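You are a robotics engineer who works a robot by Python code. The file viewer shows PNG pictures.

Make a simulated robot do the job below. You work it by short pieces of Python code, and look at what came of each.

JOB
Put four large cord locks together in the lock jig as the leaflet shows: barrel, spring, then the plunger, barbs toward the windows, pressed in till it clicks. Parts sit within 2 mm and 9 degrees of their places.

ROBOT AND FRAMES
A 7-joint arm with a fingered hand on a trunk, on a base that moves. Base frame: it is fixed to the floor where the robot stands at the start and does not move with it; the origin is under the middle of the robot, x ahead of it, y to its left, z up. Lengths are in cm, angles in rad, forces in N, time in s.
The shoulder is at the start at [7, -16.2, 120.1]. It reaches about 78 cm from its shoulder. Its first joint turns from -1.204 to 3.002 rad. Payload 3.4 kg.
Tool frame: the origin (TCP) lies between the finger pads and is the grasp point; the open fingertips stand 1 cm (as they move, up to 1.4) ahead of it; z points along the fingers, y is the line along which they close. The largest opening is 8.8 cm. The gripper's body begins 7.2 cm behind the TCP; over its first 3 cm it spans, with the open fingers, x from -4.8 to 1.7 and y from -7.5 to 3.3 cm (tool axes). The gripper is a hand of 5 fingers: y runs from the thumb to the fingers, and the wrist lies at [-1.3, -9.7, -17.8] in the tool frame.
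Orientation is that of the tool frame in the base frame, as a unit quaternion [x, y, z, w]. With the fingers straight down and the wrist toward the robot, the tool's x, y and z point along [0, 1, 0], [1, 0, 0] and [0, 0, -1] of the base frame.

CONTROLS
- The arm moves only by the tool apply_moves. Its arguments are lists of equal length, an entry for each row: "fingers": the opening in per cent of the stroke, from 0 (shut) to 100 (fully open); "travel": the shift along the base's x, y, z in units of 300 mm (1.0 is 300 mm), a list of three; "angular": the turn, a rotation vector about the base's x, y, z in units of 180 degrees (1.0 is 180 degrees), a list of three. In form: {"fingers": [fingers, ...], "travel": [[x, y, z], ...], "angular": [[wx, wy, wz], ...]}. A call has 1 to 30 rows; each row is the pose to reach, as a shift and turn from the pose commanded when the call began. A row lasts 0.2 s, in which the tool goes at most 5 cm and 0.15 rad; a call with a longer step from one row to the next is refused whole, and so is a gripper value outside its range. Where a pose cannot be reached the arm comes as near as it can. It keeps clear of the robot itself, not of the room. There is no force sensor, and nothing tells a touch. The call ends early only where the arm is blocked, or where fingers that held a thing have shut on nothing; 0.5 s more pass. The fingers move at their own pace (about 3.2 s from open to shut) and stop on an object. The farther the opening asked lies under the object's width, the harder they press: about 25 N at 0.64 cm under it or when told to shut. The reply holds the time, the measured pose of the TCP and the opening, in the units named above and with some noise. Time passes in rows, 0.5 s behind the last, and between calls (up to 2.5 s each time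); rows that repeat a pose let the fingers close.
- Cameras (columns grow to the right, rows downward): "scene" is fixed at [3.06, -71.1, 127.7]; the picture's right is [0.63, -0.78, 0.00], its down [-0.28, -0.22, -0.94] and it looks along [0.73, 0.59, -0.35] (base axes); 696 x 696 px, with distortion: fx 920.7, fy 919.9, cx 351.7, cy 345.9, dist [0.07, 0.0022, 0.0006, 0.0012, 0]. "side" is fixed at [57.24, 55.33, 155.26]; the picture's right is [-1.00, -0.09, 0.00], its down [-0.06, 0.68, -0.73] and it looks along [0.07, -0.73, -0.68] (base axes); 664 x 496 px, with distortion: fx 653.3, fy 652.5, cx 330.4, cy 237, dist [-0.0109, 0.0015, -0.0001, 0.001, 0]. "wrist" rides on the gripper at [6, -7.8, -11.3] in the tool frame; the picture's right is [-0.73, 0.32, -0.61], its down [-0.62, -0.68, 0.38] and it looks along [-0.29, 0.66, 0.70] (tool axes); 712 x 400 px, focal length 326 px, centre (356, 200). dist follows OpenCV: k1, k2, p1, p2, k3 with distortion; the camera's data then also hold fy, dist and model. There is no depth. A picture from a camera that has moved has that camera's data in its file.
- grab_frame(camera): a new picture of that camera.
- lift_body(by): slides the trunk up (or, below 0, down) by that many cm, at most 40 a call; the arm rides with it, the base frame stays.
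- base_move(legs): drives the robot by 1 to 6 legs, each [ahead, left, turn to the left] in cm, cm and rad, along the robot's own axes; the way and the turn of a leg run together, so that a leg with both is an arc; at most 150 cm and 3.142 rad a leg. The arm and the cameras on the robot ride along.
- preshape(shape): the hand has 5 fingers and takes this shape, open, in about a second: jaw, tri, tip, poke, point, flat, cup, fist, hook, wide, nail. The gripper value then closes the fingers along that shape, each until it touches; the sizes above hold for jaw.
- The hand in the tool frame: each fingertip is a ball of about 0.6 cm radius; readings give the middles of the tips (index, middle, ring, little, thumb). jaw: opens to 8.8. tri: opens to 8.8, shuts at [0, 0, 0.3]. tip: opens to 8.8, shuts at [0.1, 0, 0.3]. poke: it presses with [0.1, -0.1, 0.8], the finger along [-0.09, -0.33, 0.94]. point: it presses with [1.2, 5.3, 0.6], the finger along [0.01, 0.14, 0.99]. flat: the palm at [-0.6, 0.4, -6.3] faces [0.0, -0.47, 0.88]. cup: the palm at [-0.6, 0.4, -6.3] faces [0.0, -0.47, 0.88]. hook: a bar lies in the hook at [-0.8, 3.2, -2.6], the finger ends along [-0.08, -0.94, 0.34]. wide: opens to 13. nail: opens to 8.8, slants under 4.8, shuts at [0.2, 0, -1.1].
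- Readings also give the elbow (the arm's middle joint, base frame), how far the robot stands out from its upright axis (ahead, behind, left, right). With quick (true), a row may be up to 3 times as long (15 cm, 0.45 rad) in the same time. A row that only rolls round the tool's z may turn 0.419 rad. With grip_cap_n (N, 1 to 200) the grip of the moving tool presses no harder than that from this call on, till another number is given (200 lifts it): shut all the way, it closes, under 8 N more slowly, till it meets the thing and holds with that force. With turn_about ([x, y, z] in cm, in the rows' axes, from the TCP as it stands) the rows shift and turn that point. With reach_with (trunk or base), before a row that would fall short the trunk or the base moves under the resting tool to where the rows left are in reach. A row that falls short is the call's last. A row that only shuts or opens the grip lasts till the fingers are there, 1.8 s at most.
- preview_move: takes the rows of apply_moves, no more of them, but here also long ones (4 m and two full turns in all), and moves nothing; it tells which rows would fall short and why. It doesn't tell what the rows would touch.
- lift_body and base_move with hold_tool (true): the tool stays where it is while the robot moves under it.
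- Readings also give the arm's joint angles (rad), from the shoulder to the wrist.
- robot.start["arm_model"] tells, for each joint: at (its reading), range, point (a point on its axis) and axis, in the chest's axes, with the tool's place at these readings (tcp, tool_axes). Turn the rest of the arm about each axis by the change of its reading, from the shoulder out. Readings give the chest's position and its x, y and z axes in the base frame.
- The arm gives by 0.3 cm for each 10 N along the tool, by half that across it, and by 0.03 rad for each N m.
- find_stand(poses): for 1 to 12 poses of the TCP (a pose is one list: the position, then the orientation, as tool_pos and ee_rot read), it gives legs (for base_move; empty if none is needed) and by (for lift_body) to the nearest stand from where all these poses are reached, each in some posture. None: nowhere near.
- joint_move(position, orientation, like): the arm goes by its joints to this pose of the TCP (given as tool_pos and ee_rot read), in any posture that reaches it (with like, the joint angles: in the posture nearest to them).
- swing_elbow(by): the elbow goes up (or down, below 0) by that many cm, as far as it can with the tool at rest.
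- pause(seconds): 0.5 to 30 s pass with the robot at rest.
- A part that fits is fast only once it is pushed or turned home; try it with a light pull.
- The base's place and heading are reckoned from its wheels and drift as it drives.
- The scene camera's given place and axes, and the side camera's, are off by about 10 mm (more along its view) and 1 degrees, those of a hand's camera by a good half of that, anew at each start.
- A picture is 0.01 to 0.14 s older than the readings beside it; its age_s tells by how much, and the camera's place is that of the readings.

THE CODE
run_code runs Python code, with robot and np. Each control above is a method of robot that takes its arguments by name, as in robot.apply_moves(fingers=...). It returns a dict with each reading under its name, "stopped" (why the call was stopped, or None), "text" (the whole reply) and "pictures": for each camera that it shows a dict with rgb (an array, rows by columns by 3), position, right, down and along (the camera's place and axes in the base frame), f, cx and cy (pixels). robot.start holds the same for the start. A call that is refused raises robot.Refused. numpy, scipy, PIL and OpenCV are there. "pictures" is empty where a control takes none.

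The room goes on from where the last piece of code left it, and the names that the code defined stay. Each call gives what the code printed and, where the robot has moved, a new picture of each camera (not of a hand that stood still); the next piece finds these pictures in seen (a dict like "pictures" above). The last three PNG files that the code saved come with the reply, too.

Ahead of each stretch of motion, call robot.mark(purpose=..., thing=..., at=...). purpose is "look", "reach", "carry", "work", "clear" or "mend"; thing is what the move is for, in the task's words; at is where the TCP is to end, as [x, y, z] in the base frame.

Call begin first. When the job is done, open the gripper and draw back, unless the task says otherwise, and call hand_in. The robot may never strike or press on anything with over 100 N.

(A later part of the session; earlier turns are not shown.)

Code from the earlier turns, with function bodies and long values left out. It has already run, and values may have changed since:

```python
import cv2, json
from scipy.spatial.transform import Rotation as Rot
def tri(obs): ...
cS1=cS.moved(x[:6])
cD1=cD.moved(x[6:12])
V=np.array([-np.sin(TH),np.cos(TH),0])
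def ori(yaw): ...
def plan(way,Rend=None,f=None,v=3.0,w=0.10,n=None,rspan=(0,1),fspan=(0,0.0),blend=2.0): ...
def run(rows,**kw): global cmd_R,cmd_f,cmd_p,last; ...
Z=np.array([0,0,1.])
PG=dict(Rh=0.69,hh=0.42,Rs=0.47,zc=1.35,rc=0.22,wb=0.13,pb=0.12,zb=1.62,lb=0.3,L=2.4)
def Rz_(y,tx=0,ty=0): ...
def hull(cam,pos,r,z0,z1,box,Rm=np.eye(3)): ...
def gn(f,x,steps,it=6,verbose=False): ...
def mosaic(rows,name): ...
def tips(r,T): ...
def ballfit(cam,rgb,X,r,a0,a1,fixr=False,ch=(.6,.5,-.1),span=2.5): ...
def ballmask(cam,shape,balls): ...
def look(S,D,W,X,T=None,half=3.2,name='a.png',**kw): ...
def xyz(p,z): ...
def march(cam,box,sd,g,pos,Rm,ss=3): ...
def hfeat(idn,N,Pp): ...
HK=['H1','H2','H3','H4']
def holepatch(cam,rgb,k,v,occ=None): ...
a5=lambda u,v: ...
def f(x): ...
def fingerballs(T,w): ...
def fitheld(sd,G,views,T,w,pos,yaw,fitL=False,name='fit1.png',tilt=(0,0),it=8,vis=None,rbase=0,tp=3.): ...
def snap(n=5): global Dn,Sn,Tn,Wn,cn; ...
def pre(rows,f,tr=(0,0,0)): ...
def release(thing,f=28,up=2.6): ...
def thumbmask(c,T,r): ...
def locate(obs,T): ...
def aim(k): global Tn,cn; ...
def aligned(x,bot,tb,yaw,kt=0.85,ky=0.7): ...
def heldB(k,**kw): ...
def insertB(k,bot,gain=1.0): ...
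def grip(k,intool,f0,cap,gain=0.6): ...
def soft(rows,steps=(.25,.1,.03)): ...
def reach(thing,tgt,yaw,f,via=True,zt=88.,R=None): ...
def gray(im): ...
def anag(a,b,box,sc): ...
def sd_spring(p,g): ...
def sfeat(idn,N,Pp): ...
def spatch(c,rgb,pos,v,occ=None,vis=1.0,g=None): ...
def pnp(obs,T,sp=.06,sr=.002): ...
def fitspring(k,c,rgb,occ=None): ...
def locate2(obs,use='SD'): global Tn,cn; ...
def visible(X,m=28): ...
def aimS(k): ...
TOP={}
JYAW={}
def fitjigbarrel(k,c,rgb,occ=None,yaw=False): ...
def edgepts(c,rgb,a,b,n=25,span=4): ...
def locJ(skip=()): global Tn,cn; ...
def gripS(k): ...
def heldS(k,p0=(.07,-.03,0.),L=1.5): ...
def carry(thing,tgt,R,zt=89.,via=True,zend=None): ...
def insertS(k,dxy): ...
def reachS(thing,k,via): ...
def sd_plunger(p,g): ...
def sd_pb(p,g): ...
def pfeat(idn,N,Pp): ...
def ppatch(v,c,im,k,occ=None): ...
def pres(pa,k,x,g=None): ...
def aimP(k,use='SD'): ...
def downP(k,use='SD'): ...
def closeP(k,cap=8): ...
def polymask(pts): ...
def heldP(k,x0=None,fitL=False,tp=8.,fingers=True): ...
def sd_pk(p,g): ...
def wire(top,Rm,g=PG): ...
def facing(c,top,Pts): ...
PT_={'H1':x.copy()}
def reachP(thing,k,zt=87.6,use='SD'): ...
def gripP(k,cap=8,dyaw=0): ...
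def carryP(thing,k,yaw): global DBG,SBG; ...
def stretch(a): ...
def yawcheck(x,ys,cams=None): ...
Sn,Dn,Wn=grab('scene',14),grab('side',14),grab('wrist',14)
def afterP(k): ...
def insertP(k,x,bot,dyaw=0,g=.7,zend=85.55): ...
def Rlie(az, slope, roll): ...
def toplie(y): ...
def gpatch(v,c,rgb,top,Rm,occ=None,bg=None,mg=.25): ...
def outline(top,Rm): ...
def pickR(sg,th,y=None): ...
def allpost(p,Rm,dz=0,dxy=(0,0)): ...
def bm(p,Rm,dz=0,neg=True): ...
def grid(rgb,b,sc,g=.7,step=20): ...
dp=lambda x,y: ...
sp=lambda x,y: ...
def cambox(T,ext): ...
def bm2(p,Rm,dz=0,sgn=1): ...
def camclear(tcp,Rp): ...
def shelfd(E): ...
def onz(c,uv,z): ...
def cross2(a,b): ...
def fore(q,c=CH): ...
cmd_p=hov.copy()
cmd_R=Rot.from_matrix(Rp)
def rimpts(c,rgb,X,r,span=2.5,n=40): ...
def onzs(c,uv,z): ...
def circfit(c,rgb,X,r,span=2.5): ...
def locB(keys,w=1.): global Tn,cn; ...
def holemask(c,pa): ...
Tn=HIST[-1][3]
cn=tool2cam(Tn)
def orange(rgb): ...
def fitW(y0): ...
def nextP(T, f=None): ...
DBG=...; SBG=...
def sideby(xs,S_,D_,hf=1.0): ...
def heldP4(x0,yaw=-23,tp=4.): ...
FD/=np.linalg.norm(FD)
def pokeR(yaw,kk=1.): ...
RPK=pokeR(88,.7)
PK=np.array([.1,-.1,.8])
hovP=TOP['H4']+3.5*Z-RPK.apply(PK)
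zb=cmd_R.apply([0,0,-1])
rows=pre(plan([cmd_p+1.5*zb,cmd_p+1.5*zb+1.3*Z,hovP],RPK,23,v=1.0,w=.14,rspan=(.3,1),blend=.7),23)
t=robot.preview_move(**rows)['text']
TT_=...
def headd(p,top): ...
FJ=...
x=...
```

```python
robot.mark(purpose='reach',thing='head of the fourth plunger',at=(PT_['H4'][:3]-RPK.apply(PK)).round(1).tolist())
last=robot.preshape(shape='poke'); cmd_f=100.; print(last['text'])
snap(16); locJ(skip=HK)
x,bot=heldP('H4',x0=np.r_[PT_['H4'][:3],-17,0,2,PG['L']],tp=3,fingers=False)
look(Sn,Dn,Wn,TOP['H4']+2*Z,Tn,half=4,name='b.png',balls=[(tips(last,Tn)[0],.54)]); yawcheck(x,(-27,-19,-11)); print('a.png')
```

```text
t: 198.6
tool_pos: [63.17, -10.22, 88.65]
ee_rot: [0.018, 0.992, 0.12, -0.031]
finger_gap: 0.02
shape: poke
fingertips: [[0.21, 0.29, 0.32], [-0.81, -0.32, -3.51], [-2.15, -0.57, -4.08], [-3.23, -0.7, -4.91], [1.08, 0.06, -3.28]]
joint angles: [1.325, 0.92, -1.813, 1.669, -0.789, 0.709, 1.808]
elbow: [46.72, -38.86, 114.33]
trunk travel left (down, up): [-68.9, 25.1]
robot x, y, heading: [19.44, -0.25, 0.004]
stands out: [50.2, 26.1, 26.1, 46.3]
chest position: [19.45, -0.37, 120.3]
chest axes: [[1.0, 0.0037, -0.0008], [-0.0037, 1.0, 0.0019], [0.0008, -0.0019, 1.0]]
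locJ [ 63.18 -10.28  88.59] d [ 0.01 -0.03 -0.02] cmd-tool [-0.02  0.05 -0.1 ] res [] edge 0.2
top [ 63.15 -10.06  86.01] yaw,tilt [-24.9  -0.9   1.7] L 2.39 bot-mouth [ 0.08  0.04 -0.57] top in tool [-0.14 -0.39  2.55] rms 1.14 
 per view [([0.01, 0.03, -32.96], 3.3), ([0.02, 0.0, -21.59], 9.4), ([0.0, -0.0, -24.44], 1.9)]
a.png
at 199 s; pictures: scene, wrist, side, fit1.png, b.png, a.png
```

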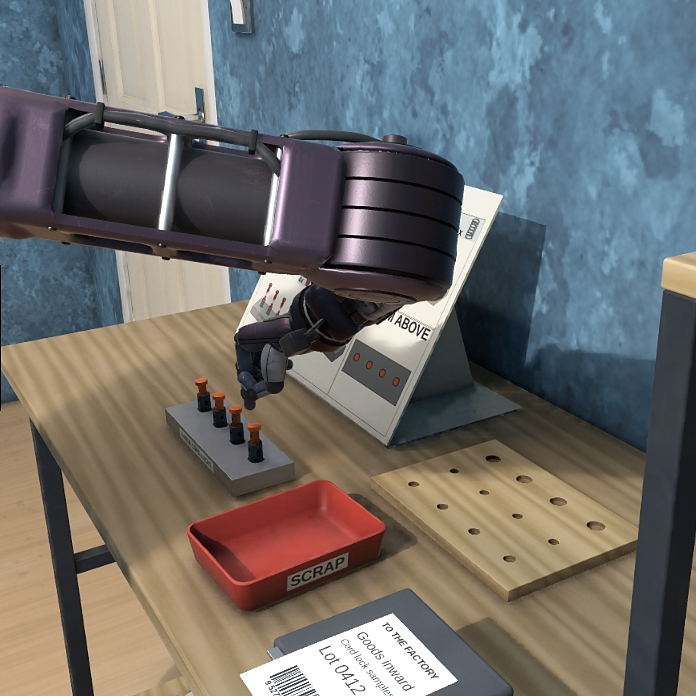

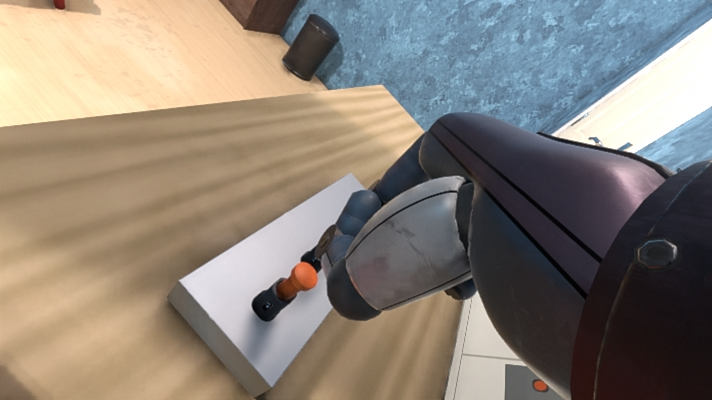

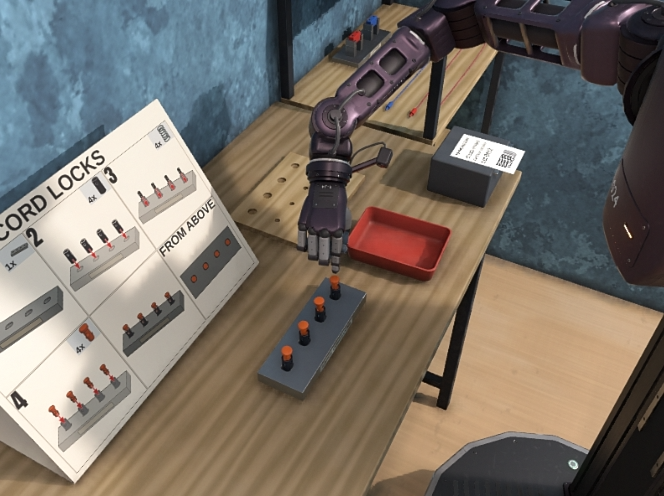

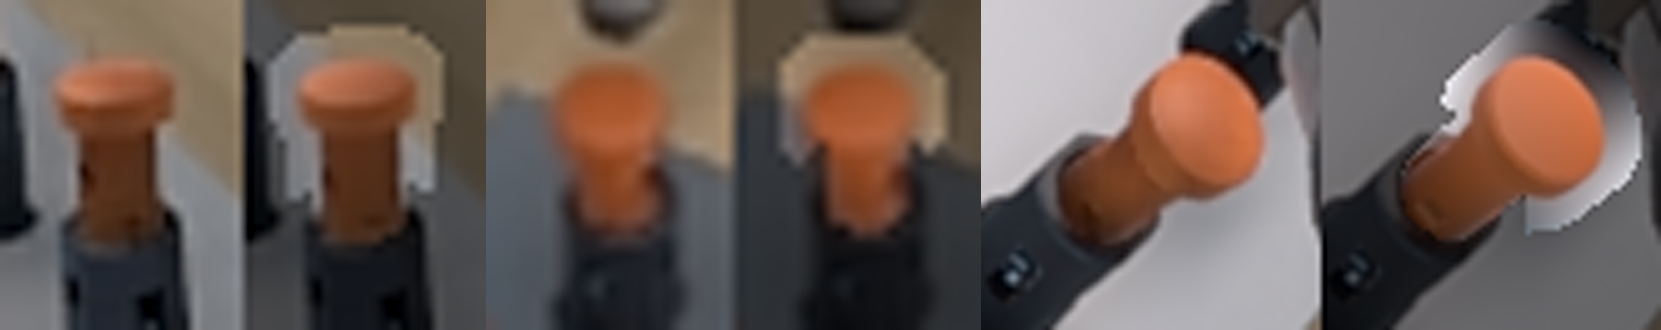

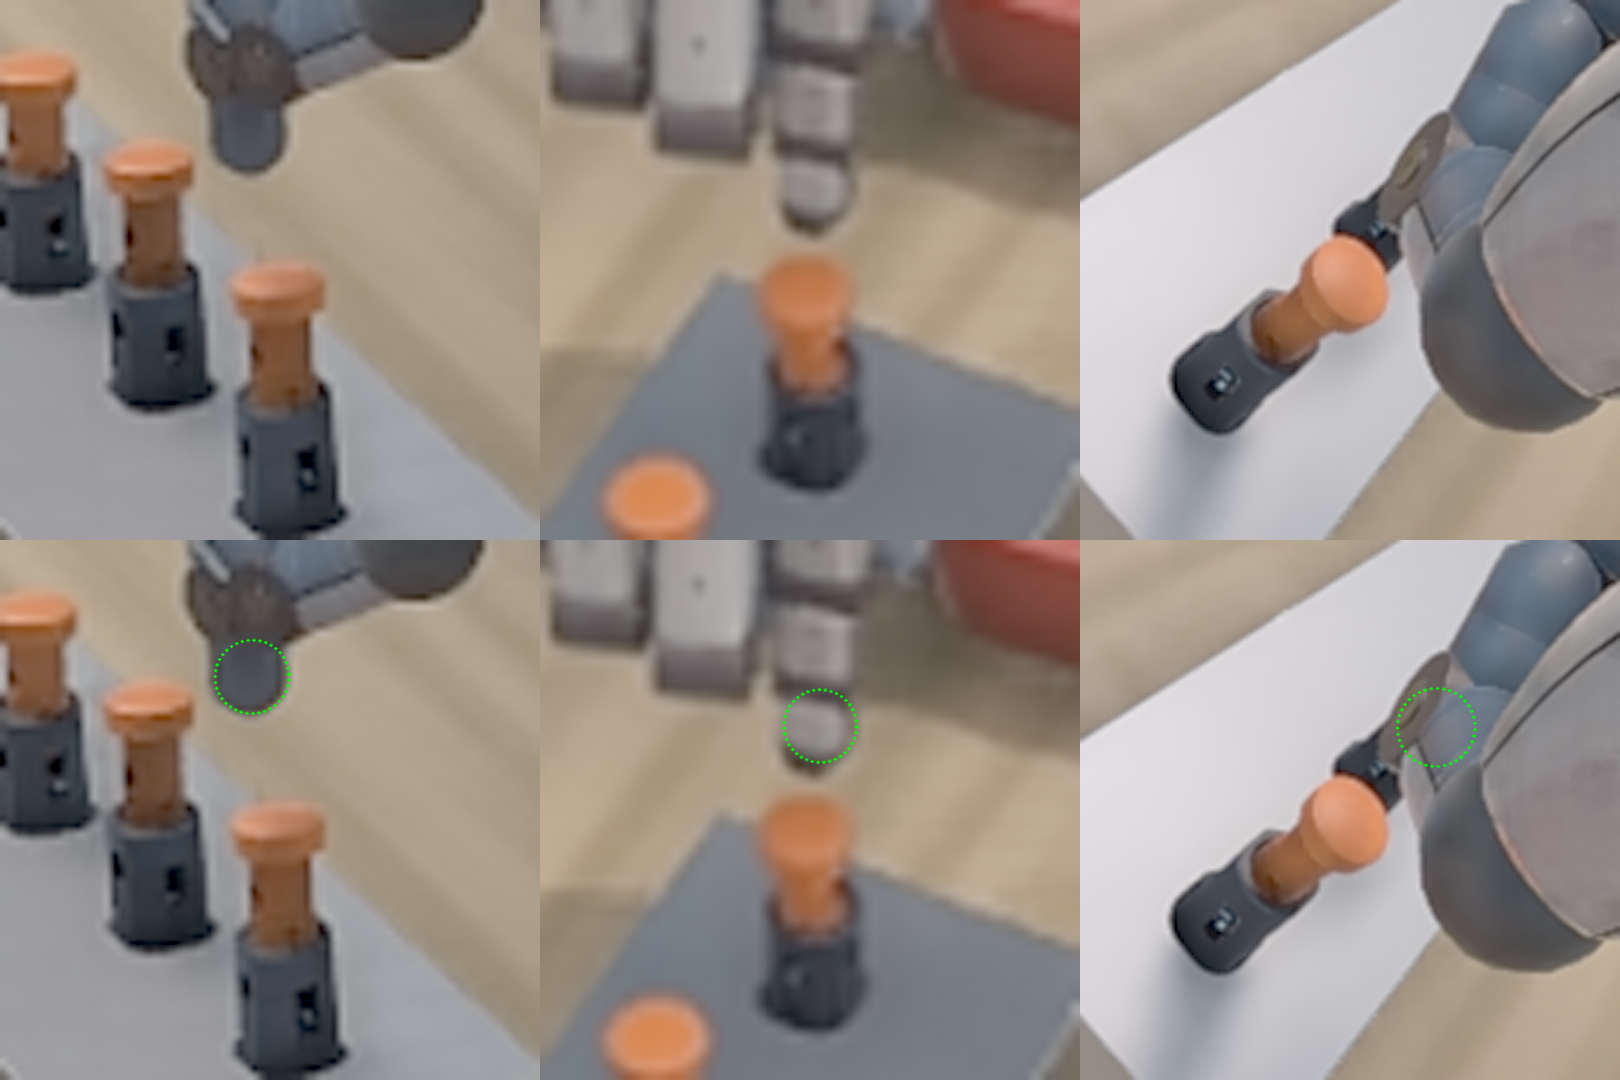

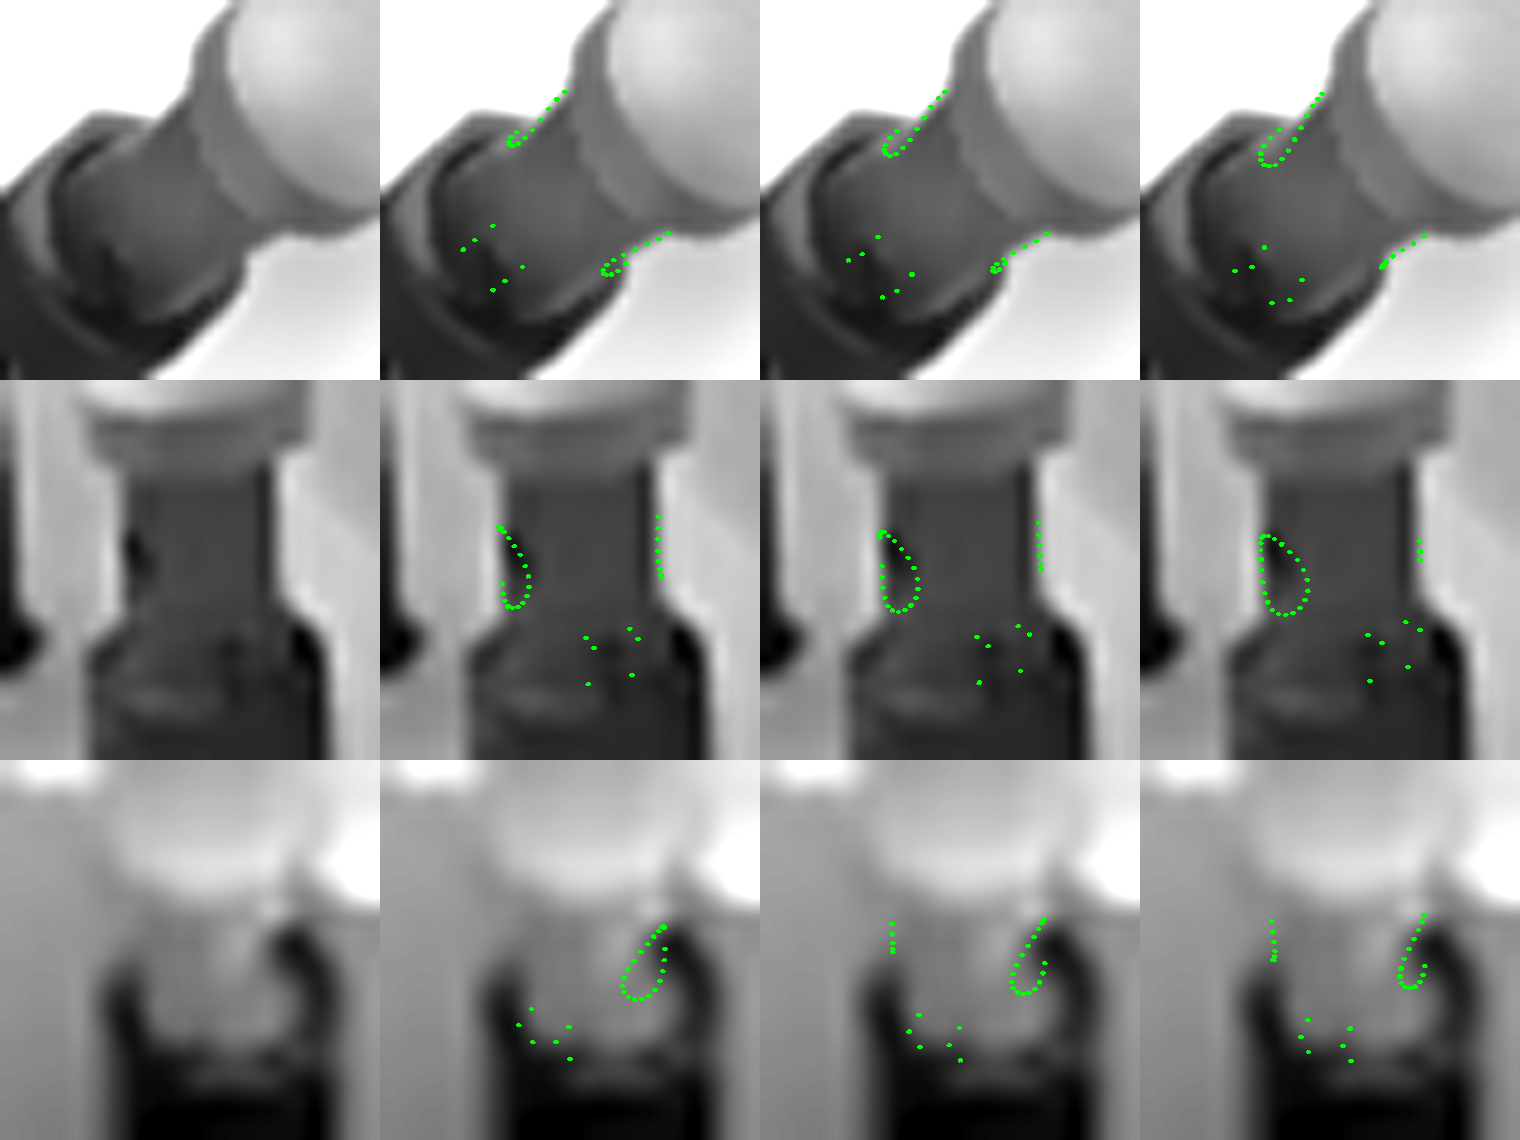

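```python
def face(c,rgb,C,r=.6,hw=1.0,z0=2.2,z1=-2.0,sc=160,gamma=.5,n=None):
    n=-V if n is None else n; e1=np.cross(Z,n); a=np.arange(-hw,hw,1/sc); z=np.arange(z0,z1,-1/sc)
    G=C+n*r+a[None,:,None]*e1+z[:,None,None]*Z; uv=c.proj(G.reshape(-1,3)).reshape(len(z),len(a),2).astype(np.float32)
    o=cv2.remap(np.asarray(rgb,np.float32),uv[...,0],uv[...,1],cv2.INTER_CUBIC); o=np.ascontiguousarray((np.clip(o/170,0,1)**gamma*255).astype(np.uint8))
    for zz in np.arange(np.ceil(z1*2)/2,z0,.5): yy=int((z0-zz)*sc); cv2.putText(o,'%.1f'%zz,(0,yy+4),0,.4,(0,160,0),1); cv2.circle(o,(len(a)//2,yy),1,(0,255,0),-1)
    return o
C4=TOP['H4']+[.07,.03,0]
mosaic([[face(cn,Wn['rgb'],C4,.55,gamma=.7),face(cn,Wn['rgb'],C4,.67,gamma=.5),face(cS1,Sn['rgb'],C4,.55,gamma=.7),face(cS1,Sn['rgb'],C4,.67)]],'a.png')
def tipfit():
    a=tips(last,Tn)[0]; us,rs,es=ballfit(cS1,Sn['rgb'],a,.52,0,180,fixr=False,span=2); ud,rd,ed=ballfit(cD1,Dn['rgb'],a,.54,-10,190,fixr=True,span=1.5)
    X,e=tri([(cS1,us),(cD1,ud)]); print('tip',X.round(2),'read',a.round(2),'in tool',(Tn[1].T@(X-Tn[0])).round(2),e,rs); return X
tp_=tipfit()
print({k_:(v[:3]-TOP[k_]).round(2) for k_,v in PT_.items()})
```

```text
tip [63.06 -9.72 88.28] read [62.96 -9.92 88.36] in tool [0.11 0.47 0.44] [array([-0.2,  0.1]), array([-0.1, -0.1])] 0.5885522022519785
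{'H1': array([-0.05,  0.1 ,  1.62]), 'H2': array([ 0.13, -0.01,  1.61]), 'H3': array([0.16, 0.12, 1.88]), 'H4': array([0.14, 0.06, 1.83])}
at 199 s; pictures: a.png
```

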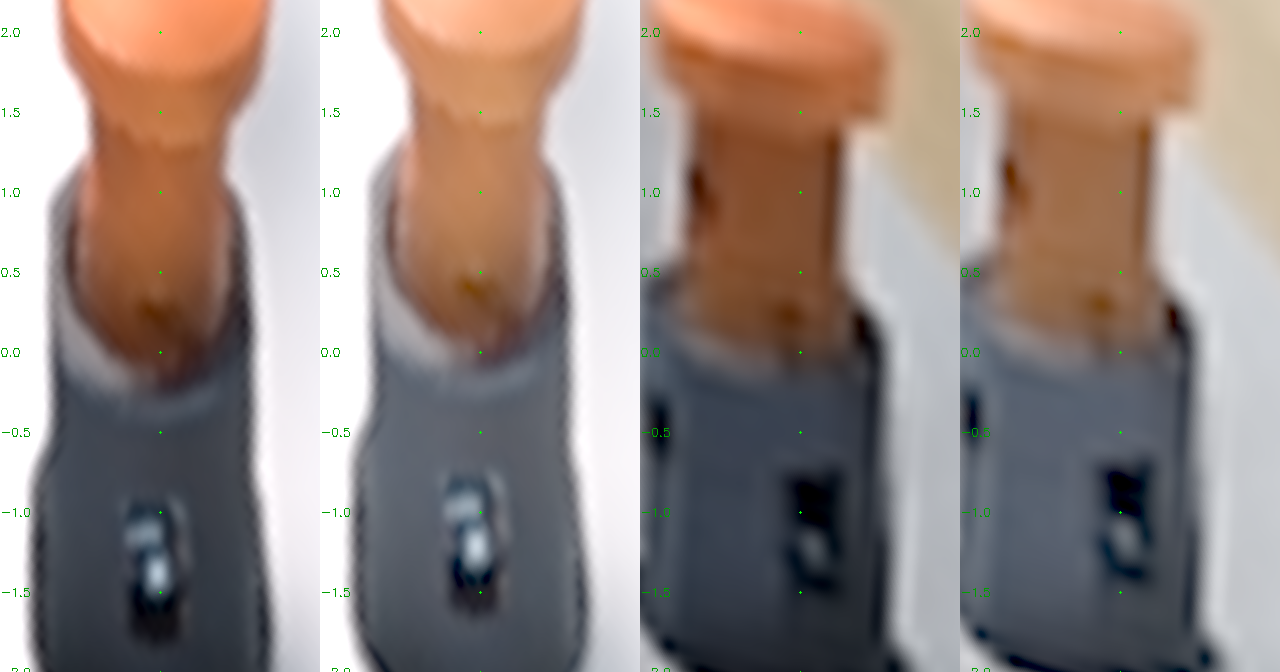

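```python
BALL=np.array([.15,.38,.38])
def toolfor(c): return c-RPK.apply(BALL)
def pstate(k,z0,yaw=None,tp=1.5,pic=True):
    x=np.r_[TOP[k][:2]+[.03,0],z0,JYAW[k] if yaw is None else yaw,0,0,PG['L']]
    bc=Tn[0]+Tn[1]@BALL; fb=[(bc+Tn[1]@[0,.55,-.83]*s,.6) for s in (0,.4,.8,1.2,1.6,2)]
    thb=[(Tn[0]+Tn[1]@np.array(a[:3]),a[3]) for a in [(1.08,.06,-3.28,.7),(1.0,-.8,-2.8,.8),(.9,-1.6,-2.6,1.0),(.7,-2.6,-3.1,.95),(.5,-3.6,-3.8,1.1)]]
    for rep in range(3):
        ps=[]; Rm=Rz_(*x[3:6])
        for v,c,im,bg in [('S',cS1,Sn,SBG),('D',cD1,Dn,DBG)]:
            rgb=im['rgb']; H,Wd=rgb.shape[:2]
            pa=gpatch(v,c,rgb,x[:3],Rm,occ=ballmask(c,(H,Wd),fb),mg=.28); b=pa.box
            pa.m&=~(hull(c,TOP[k],1.0,0,-3,b)&~hull(c,TOP[k],.5,3,0.03,b)&~hull(c,x[:3],.85,.1,-.45,b))
            pa.poly.append(cv2.GaussianBlur(hull(c,TOP[k],.69,0,-2,b).astype(np.float32),(0,0),.7)); ps.append(pa)
        y,s,e=gn(lambda y:np.concatenate([pa.res(PG,y[:3],Rz_(x[3],*y[3:5]))*w for pa,w in zip(ps,[1,1.2])]+[y[3:5]/tp]),x[[0,1,2,4,5]],[.03,.03,.03,1,1],it=8); x[[0,1,2,4,5]]=y
    if pic: mosaic([[pa.pic(330,.8) for pa in ps]],'fit1.png')
    print(k,'top-mouth',(x[:3]-TOP[k]).round(2),'z',x[2].round(2),'tilt',x[4:6].round(1),'rms',round(e,2))
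    return x
k='H4'; top=x[:3].copy(); off=.5*(cmd_p-Tn[0])*[1,1,0]-.1*Z
c0=top+[-.02,-.05,.54]; c1=xyz(TOP[k]+[.05,0,0],c0[2]-1.0)
robot.mark(purpose='work',thing='fourth plunger, pressed in till it clicks',at=toolfor(c1).round(1).tolist())
r1=plan([toolfor(c0+.5*Z)+off,toolfor(c0)+off,toolfor(c1)+off],None,v=.42,blend=.2)
run(r1,grip_cap_n=200); snap(6); locJ(skip=HK); print('ball',(Tn[0]+Tn[1]@BALL-TOP[k]).round(2),last['fingertips'][0])
look(Sn,Dn,Wn,TOP[k]+.6*Z,Tn,half=2.4,name='a.png'); x=pstate(k,85.5)
```

```text
t 201.1 stop None pos [63.21, -10.58, 86.1] err [ 0.01 -0.    0.38] rerr [0.45 0.1  0.04] gap 0.02 tips [0.23, 0.26, 0.32] [0.57, -0.29, -3.4] 
   q [1.255, 0.897, -1.792, 1.604, -0.764, 0.71, 1.73] elbow uv [ 57.6 -18.5 113.2] chest [19.39, -0.34, 120.39]
locJ [ 63.19 -10.53  86.13] d [0.03 0.02 0.01] cmd-tool [ 0.01 -0.04 -0.41] res [] edge 0.21
ball [0.03 0.07 1.67] [0.23, 0.26, 0.32]
H4 top-mouth [0.04 0.11 1.14] z 85.33 tilt [-0.8 -0.8] rms 1.22
at 201 s; pictures: scene, wrist, side, a.png, fit1.png
```

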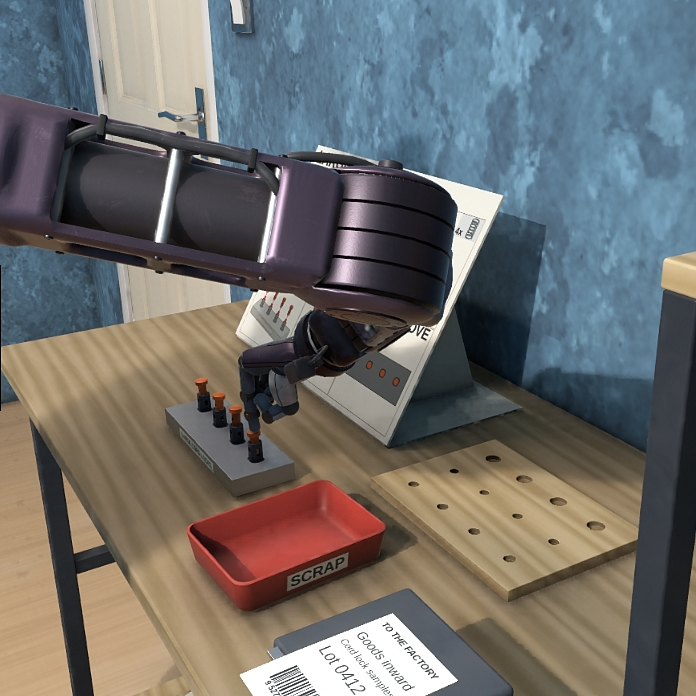

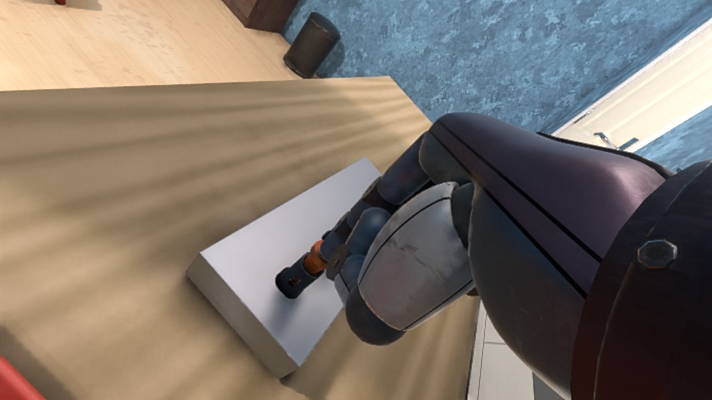

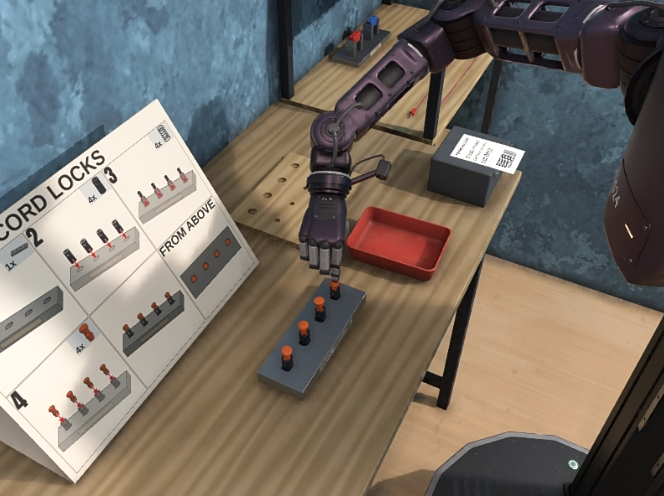

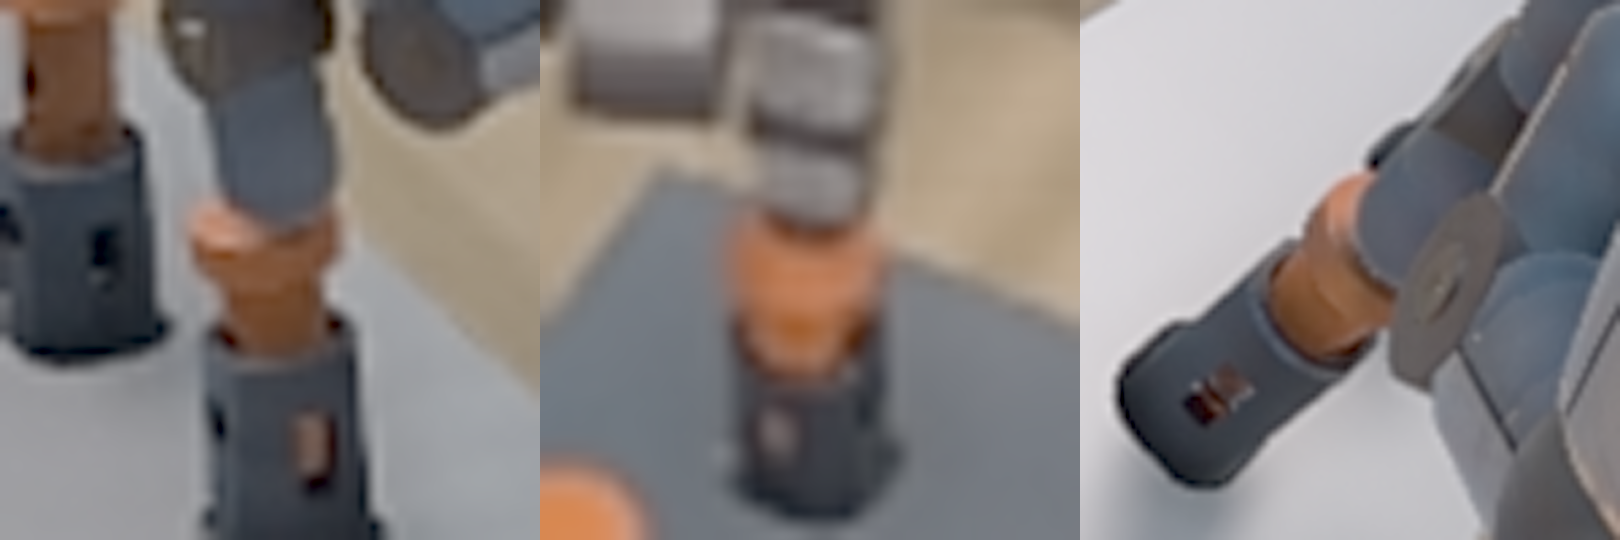

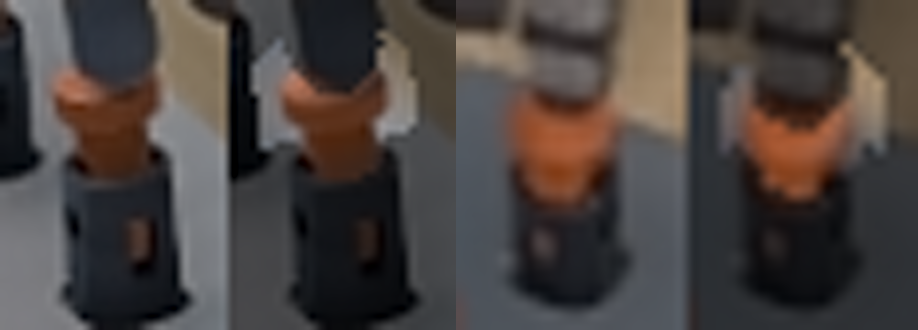

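```python
def pcheck(k,z0):
    snap(6); locJ(skip=HK); b=Tn[0]+Tn[1]@BALL; print('ball',(b-TOP[k]).round(2),last['fingertips'][0])
    look(Sn,Dn,Wn,TOP[k]+.3*Z,Tn,half=2.2,name='a.png'); mosaic([[face(cn,Wn['rgb'],TOP[k],.62,gamma=.6),face(cS1,Sn['rgb'],TOP[k],.62,gamma=.6),face(cD1,Dn['rgb'],TOP[k],.62,gamma=.6,n=V)]],'b.png')
    return pstate(k,z0 or b[2]-.53)
run(plan([cmd_p-.7*Z],n=4)); x=pcheck('H4',None); print('a.png b.png fit1.png')
```

```text
t 202.6 stop None pos [63.18, -10.39, 86.0] err [-0.02  0.19  0.98] rerr [ 0.57 -0.03  0.13] gap 0.02 tips [0.29, -0.38, 0.13] [0.57, -0.29, -3.4] 
   q [1.243, 0.892, -1.789, 1.593, -0.759, 0.709, 1.717] elbow uv [ 57.8 -18.4 112.8] chest [19.08, -0.2, 120.31]
locJ [ 63.14 -10.36  85.95] d [-0.   -0.01 -0.02] cmd-tool [ 0.06 -0.21 -0.92] res [] edge 0.23
ball [-0.02  0.24  1.48] [0.29, -0.38, 0.13]
H4 top-mouth [-0.07 -0.21  0.92] z 85.12 tilt [ 1.5 -3. ] rms 1.3
a.png b.png fit1.png
at 203 s; pictures: scene, wrist, side, a.png, b.png, fit1.png
```

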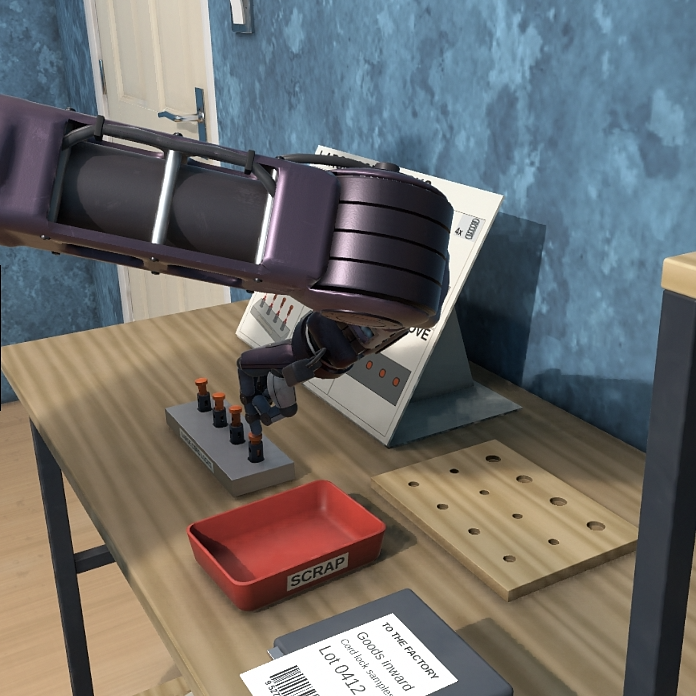

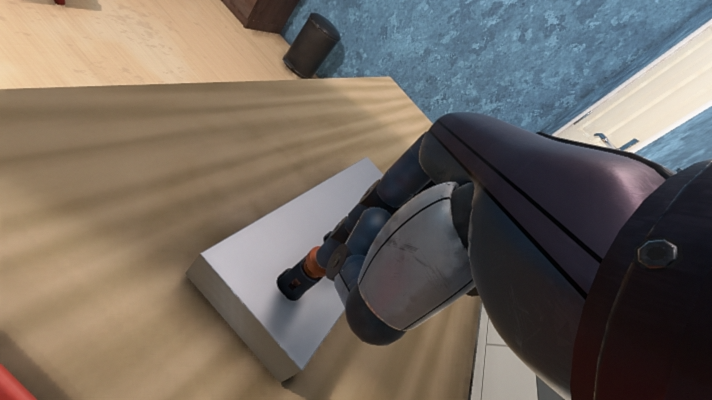

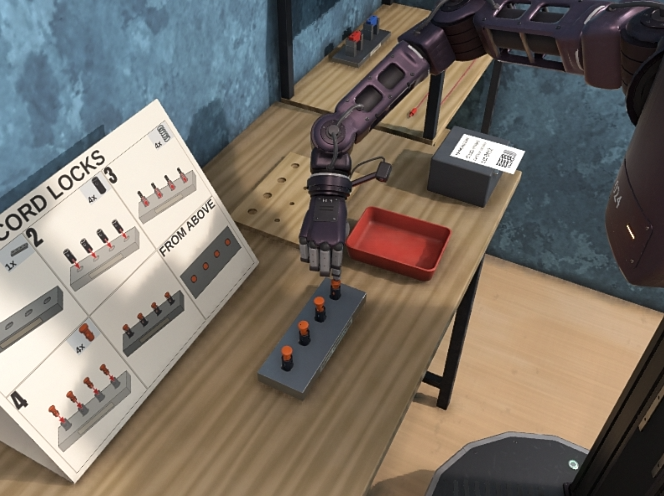

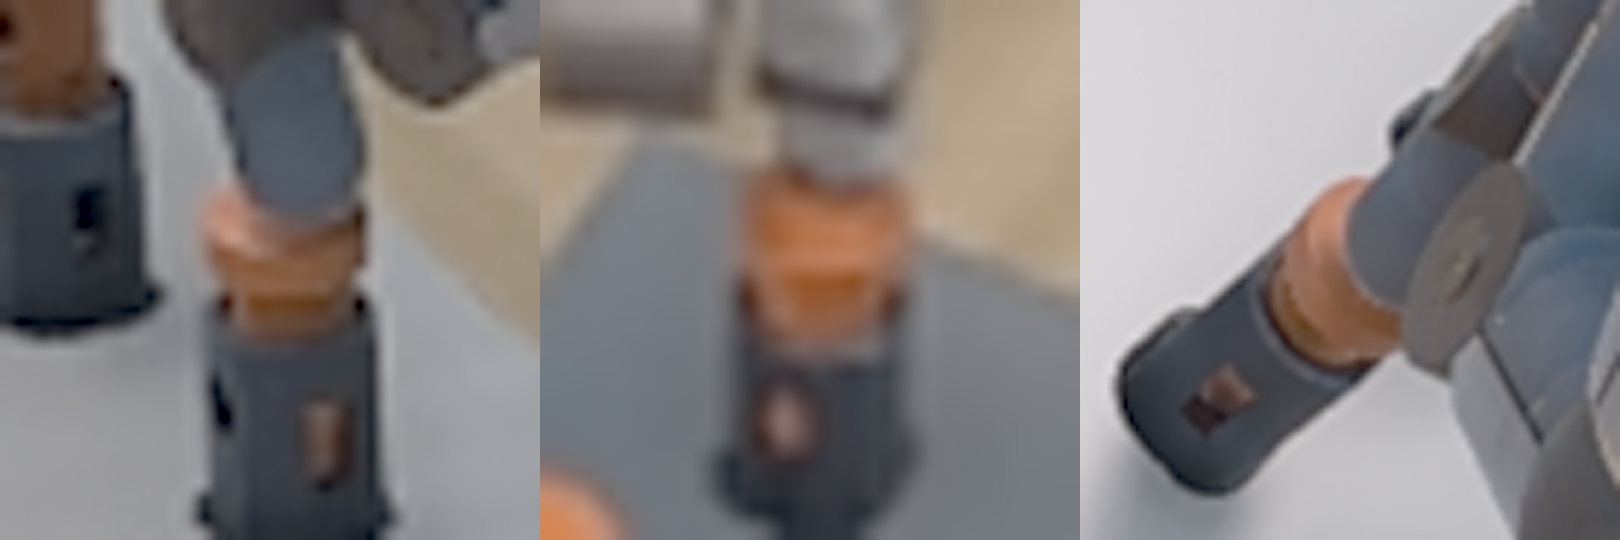

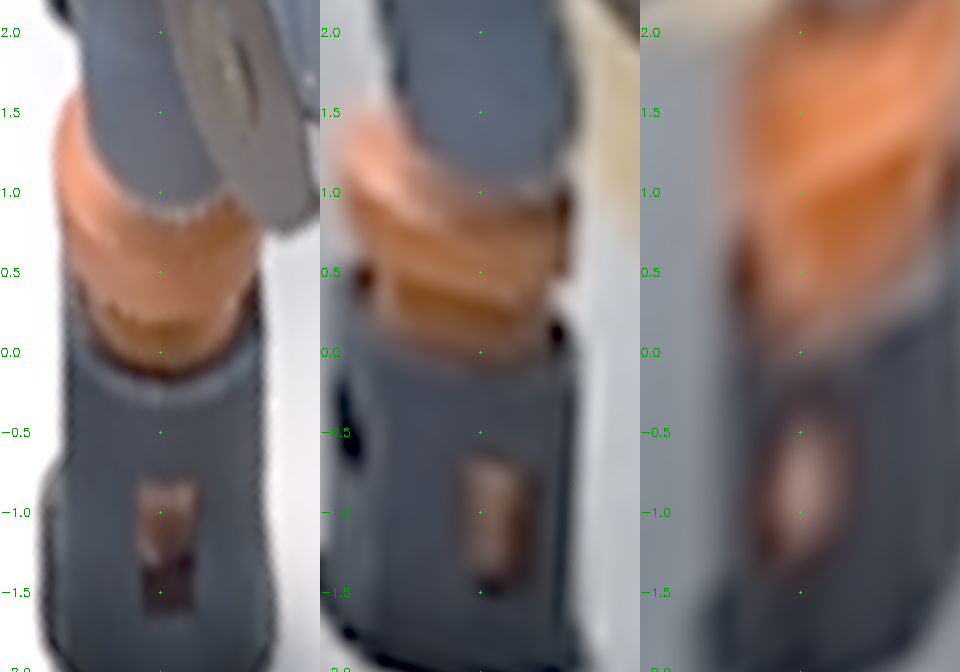

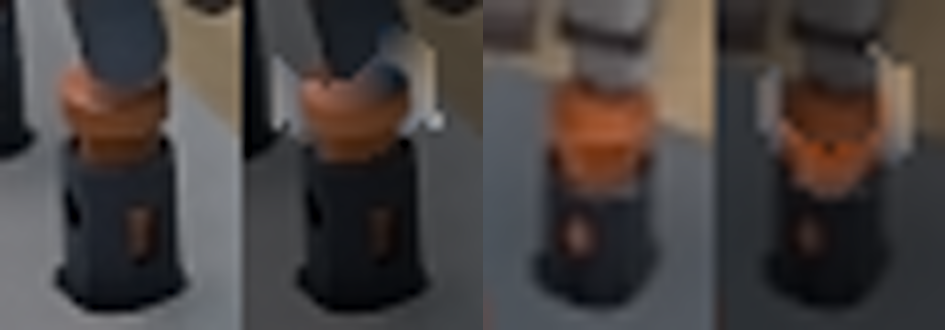

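```python
RPK=pokeR(88,1.05); BALL=np.array([.15,.25,.34])
k='H3'; top=PT_[k][:3].copy(); c0=top+[0,0,.54]
tg=toolfor(c0+.7*Z)-.05*Z
rows=plan([xyz(cmd_p,88.1)+[0,.1,0],xyz(tg,88.1),tg],RPK,v=1.3,w=.06,rspan=(.25,.9),blend=1.)
t=robot.preview_move(**rows)['text']; print(len(rows['fingers']),t[:30])
robot.mark(purpose='reach',thing='head of the third plunger',at=tg.round(1).tolist())
run(rows); snap(8); locJ(skip=HK); print(last['fingertips']); tp_=tipfit()
x4=pstate('H4',85.15)
look(Sn,Dn,Wn,(TOP['H3']+TOP['H4'])/2+1.2*Z,Tn,half=4,name='a.png',balls=[(Tn[0]+Tn[1]@BALL,.54)])
k='H4'; mosaic([[face(cn,Wn['rgb'],TOP[k],.62,gamma=.6),face(cS1,Sn['rgb'],TOP[k],.62,gamma=.6),face(cD1,Dn['rgb'],TOP[k],.62,gamma=.6,n=V),face(cn,Wn['rgb'],TOP['H3'],.62,gamma=.6),face(cS1,Sn['rgb'],TOP['H3'],.62,gamma=.6)]],'b.png')
```

```text
9 every row is in reach
fingerti
t 204.9 stop None pos [65.25, -5.93, 87.38] err [ 0.12 -0.02 -0.09] rerr [-0.18  0.02  0.03] gap 0.02 tips [0.12, 0.18, 0.31] [0.57, -0.29, -3.4] 
   q [1.239, 0.787, -1.751, 1.511, -0.63, 0.726, 1.679] elbow uv [ 58.7 -15.3 112. ] chest [19.56, -0.14, 120.16]
locJ [65.16 -6.02 87.38] d [-0.05 -0.05 -0.01] cmd-tool [-0.03  0.11  0.09] res [] edge 0.22
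[[0.12, 0.18, 0.31], [-0.8, -0.34, -3.93], [-2.06, -0.64, -4.63], [-3.18, -0.56, -5.24], [0.57, -0.29, -3.4]]
tip [65.01 -5.76 87.16] read [65.02 -5.74 87.16] in tool [0.13 0.17 0.31] [array([-0.1,  0. ]), array([-0., -0.])] 0.5878337125178232
H4 top-mouth [-0.04 -0.12  0.93] z 85.13 tilt [ 0.9 -2. ] rms 0.83
at 205 s; pictures: scene, wrist, side, fit1.png, a.png, b.png
```

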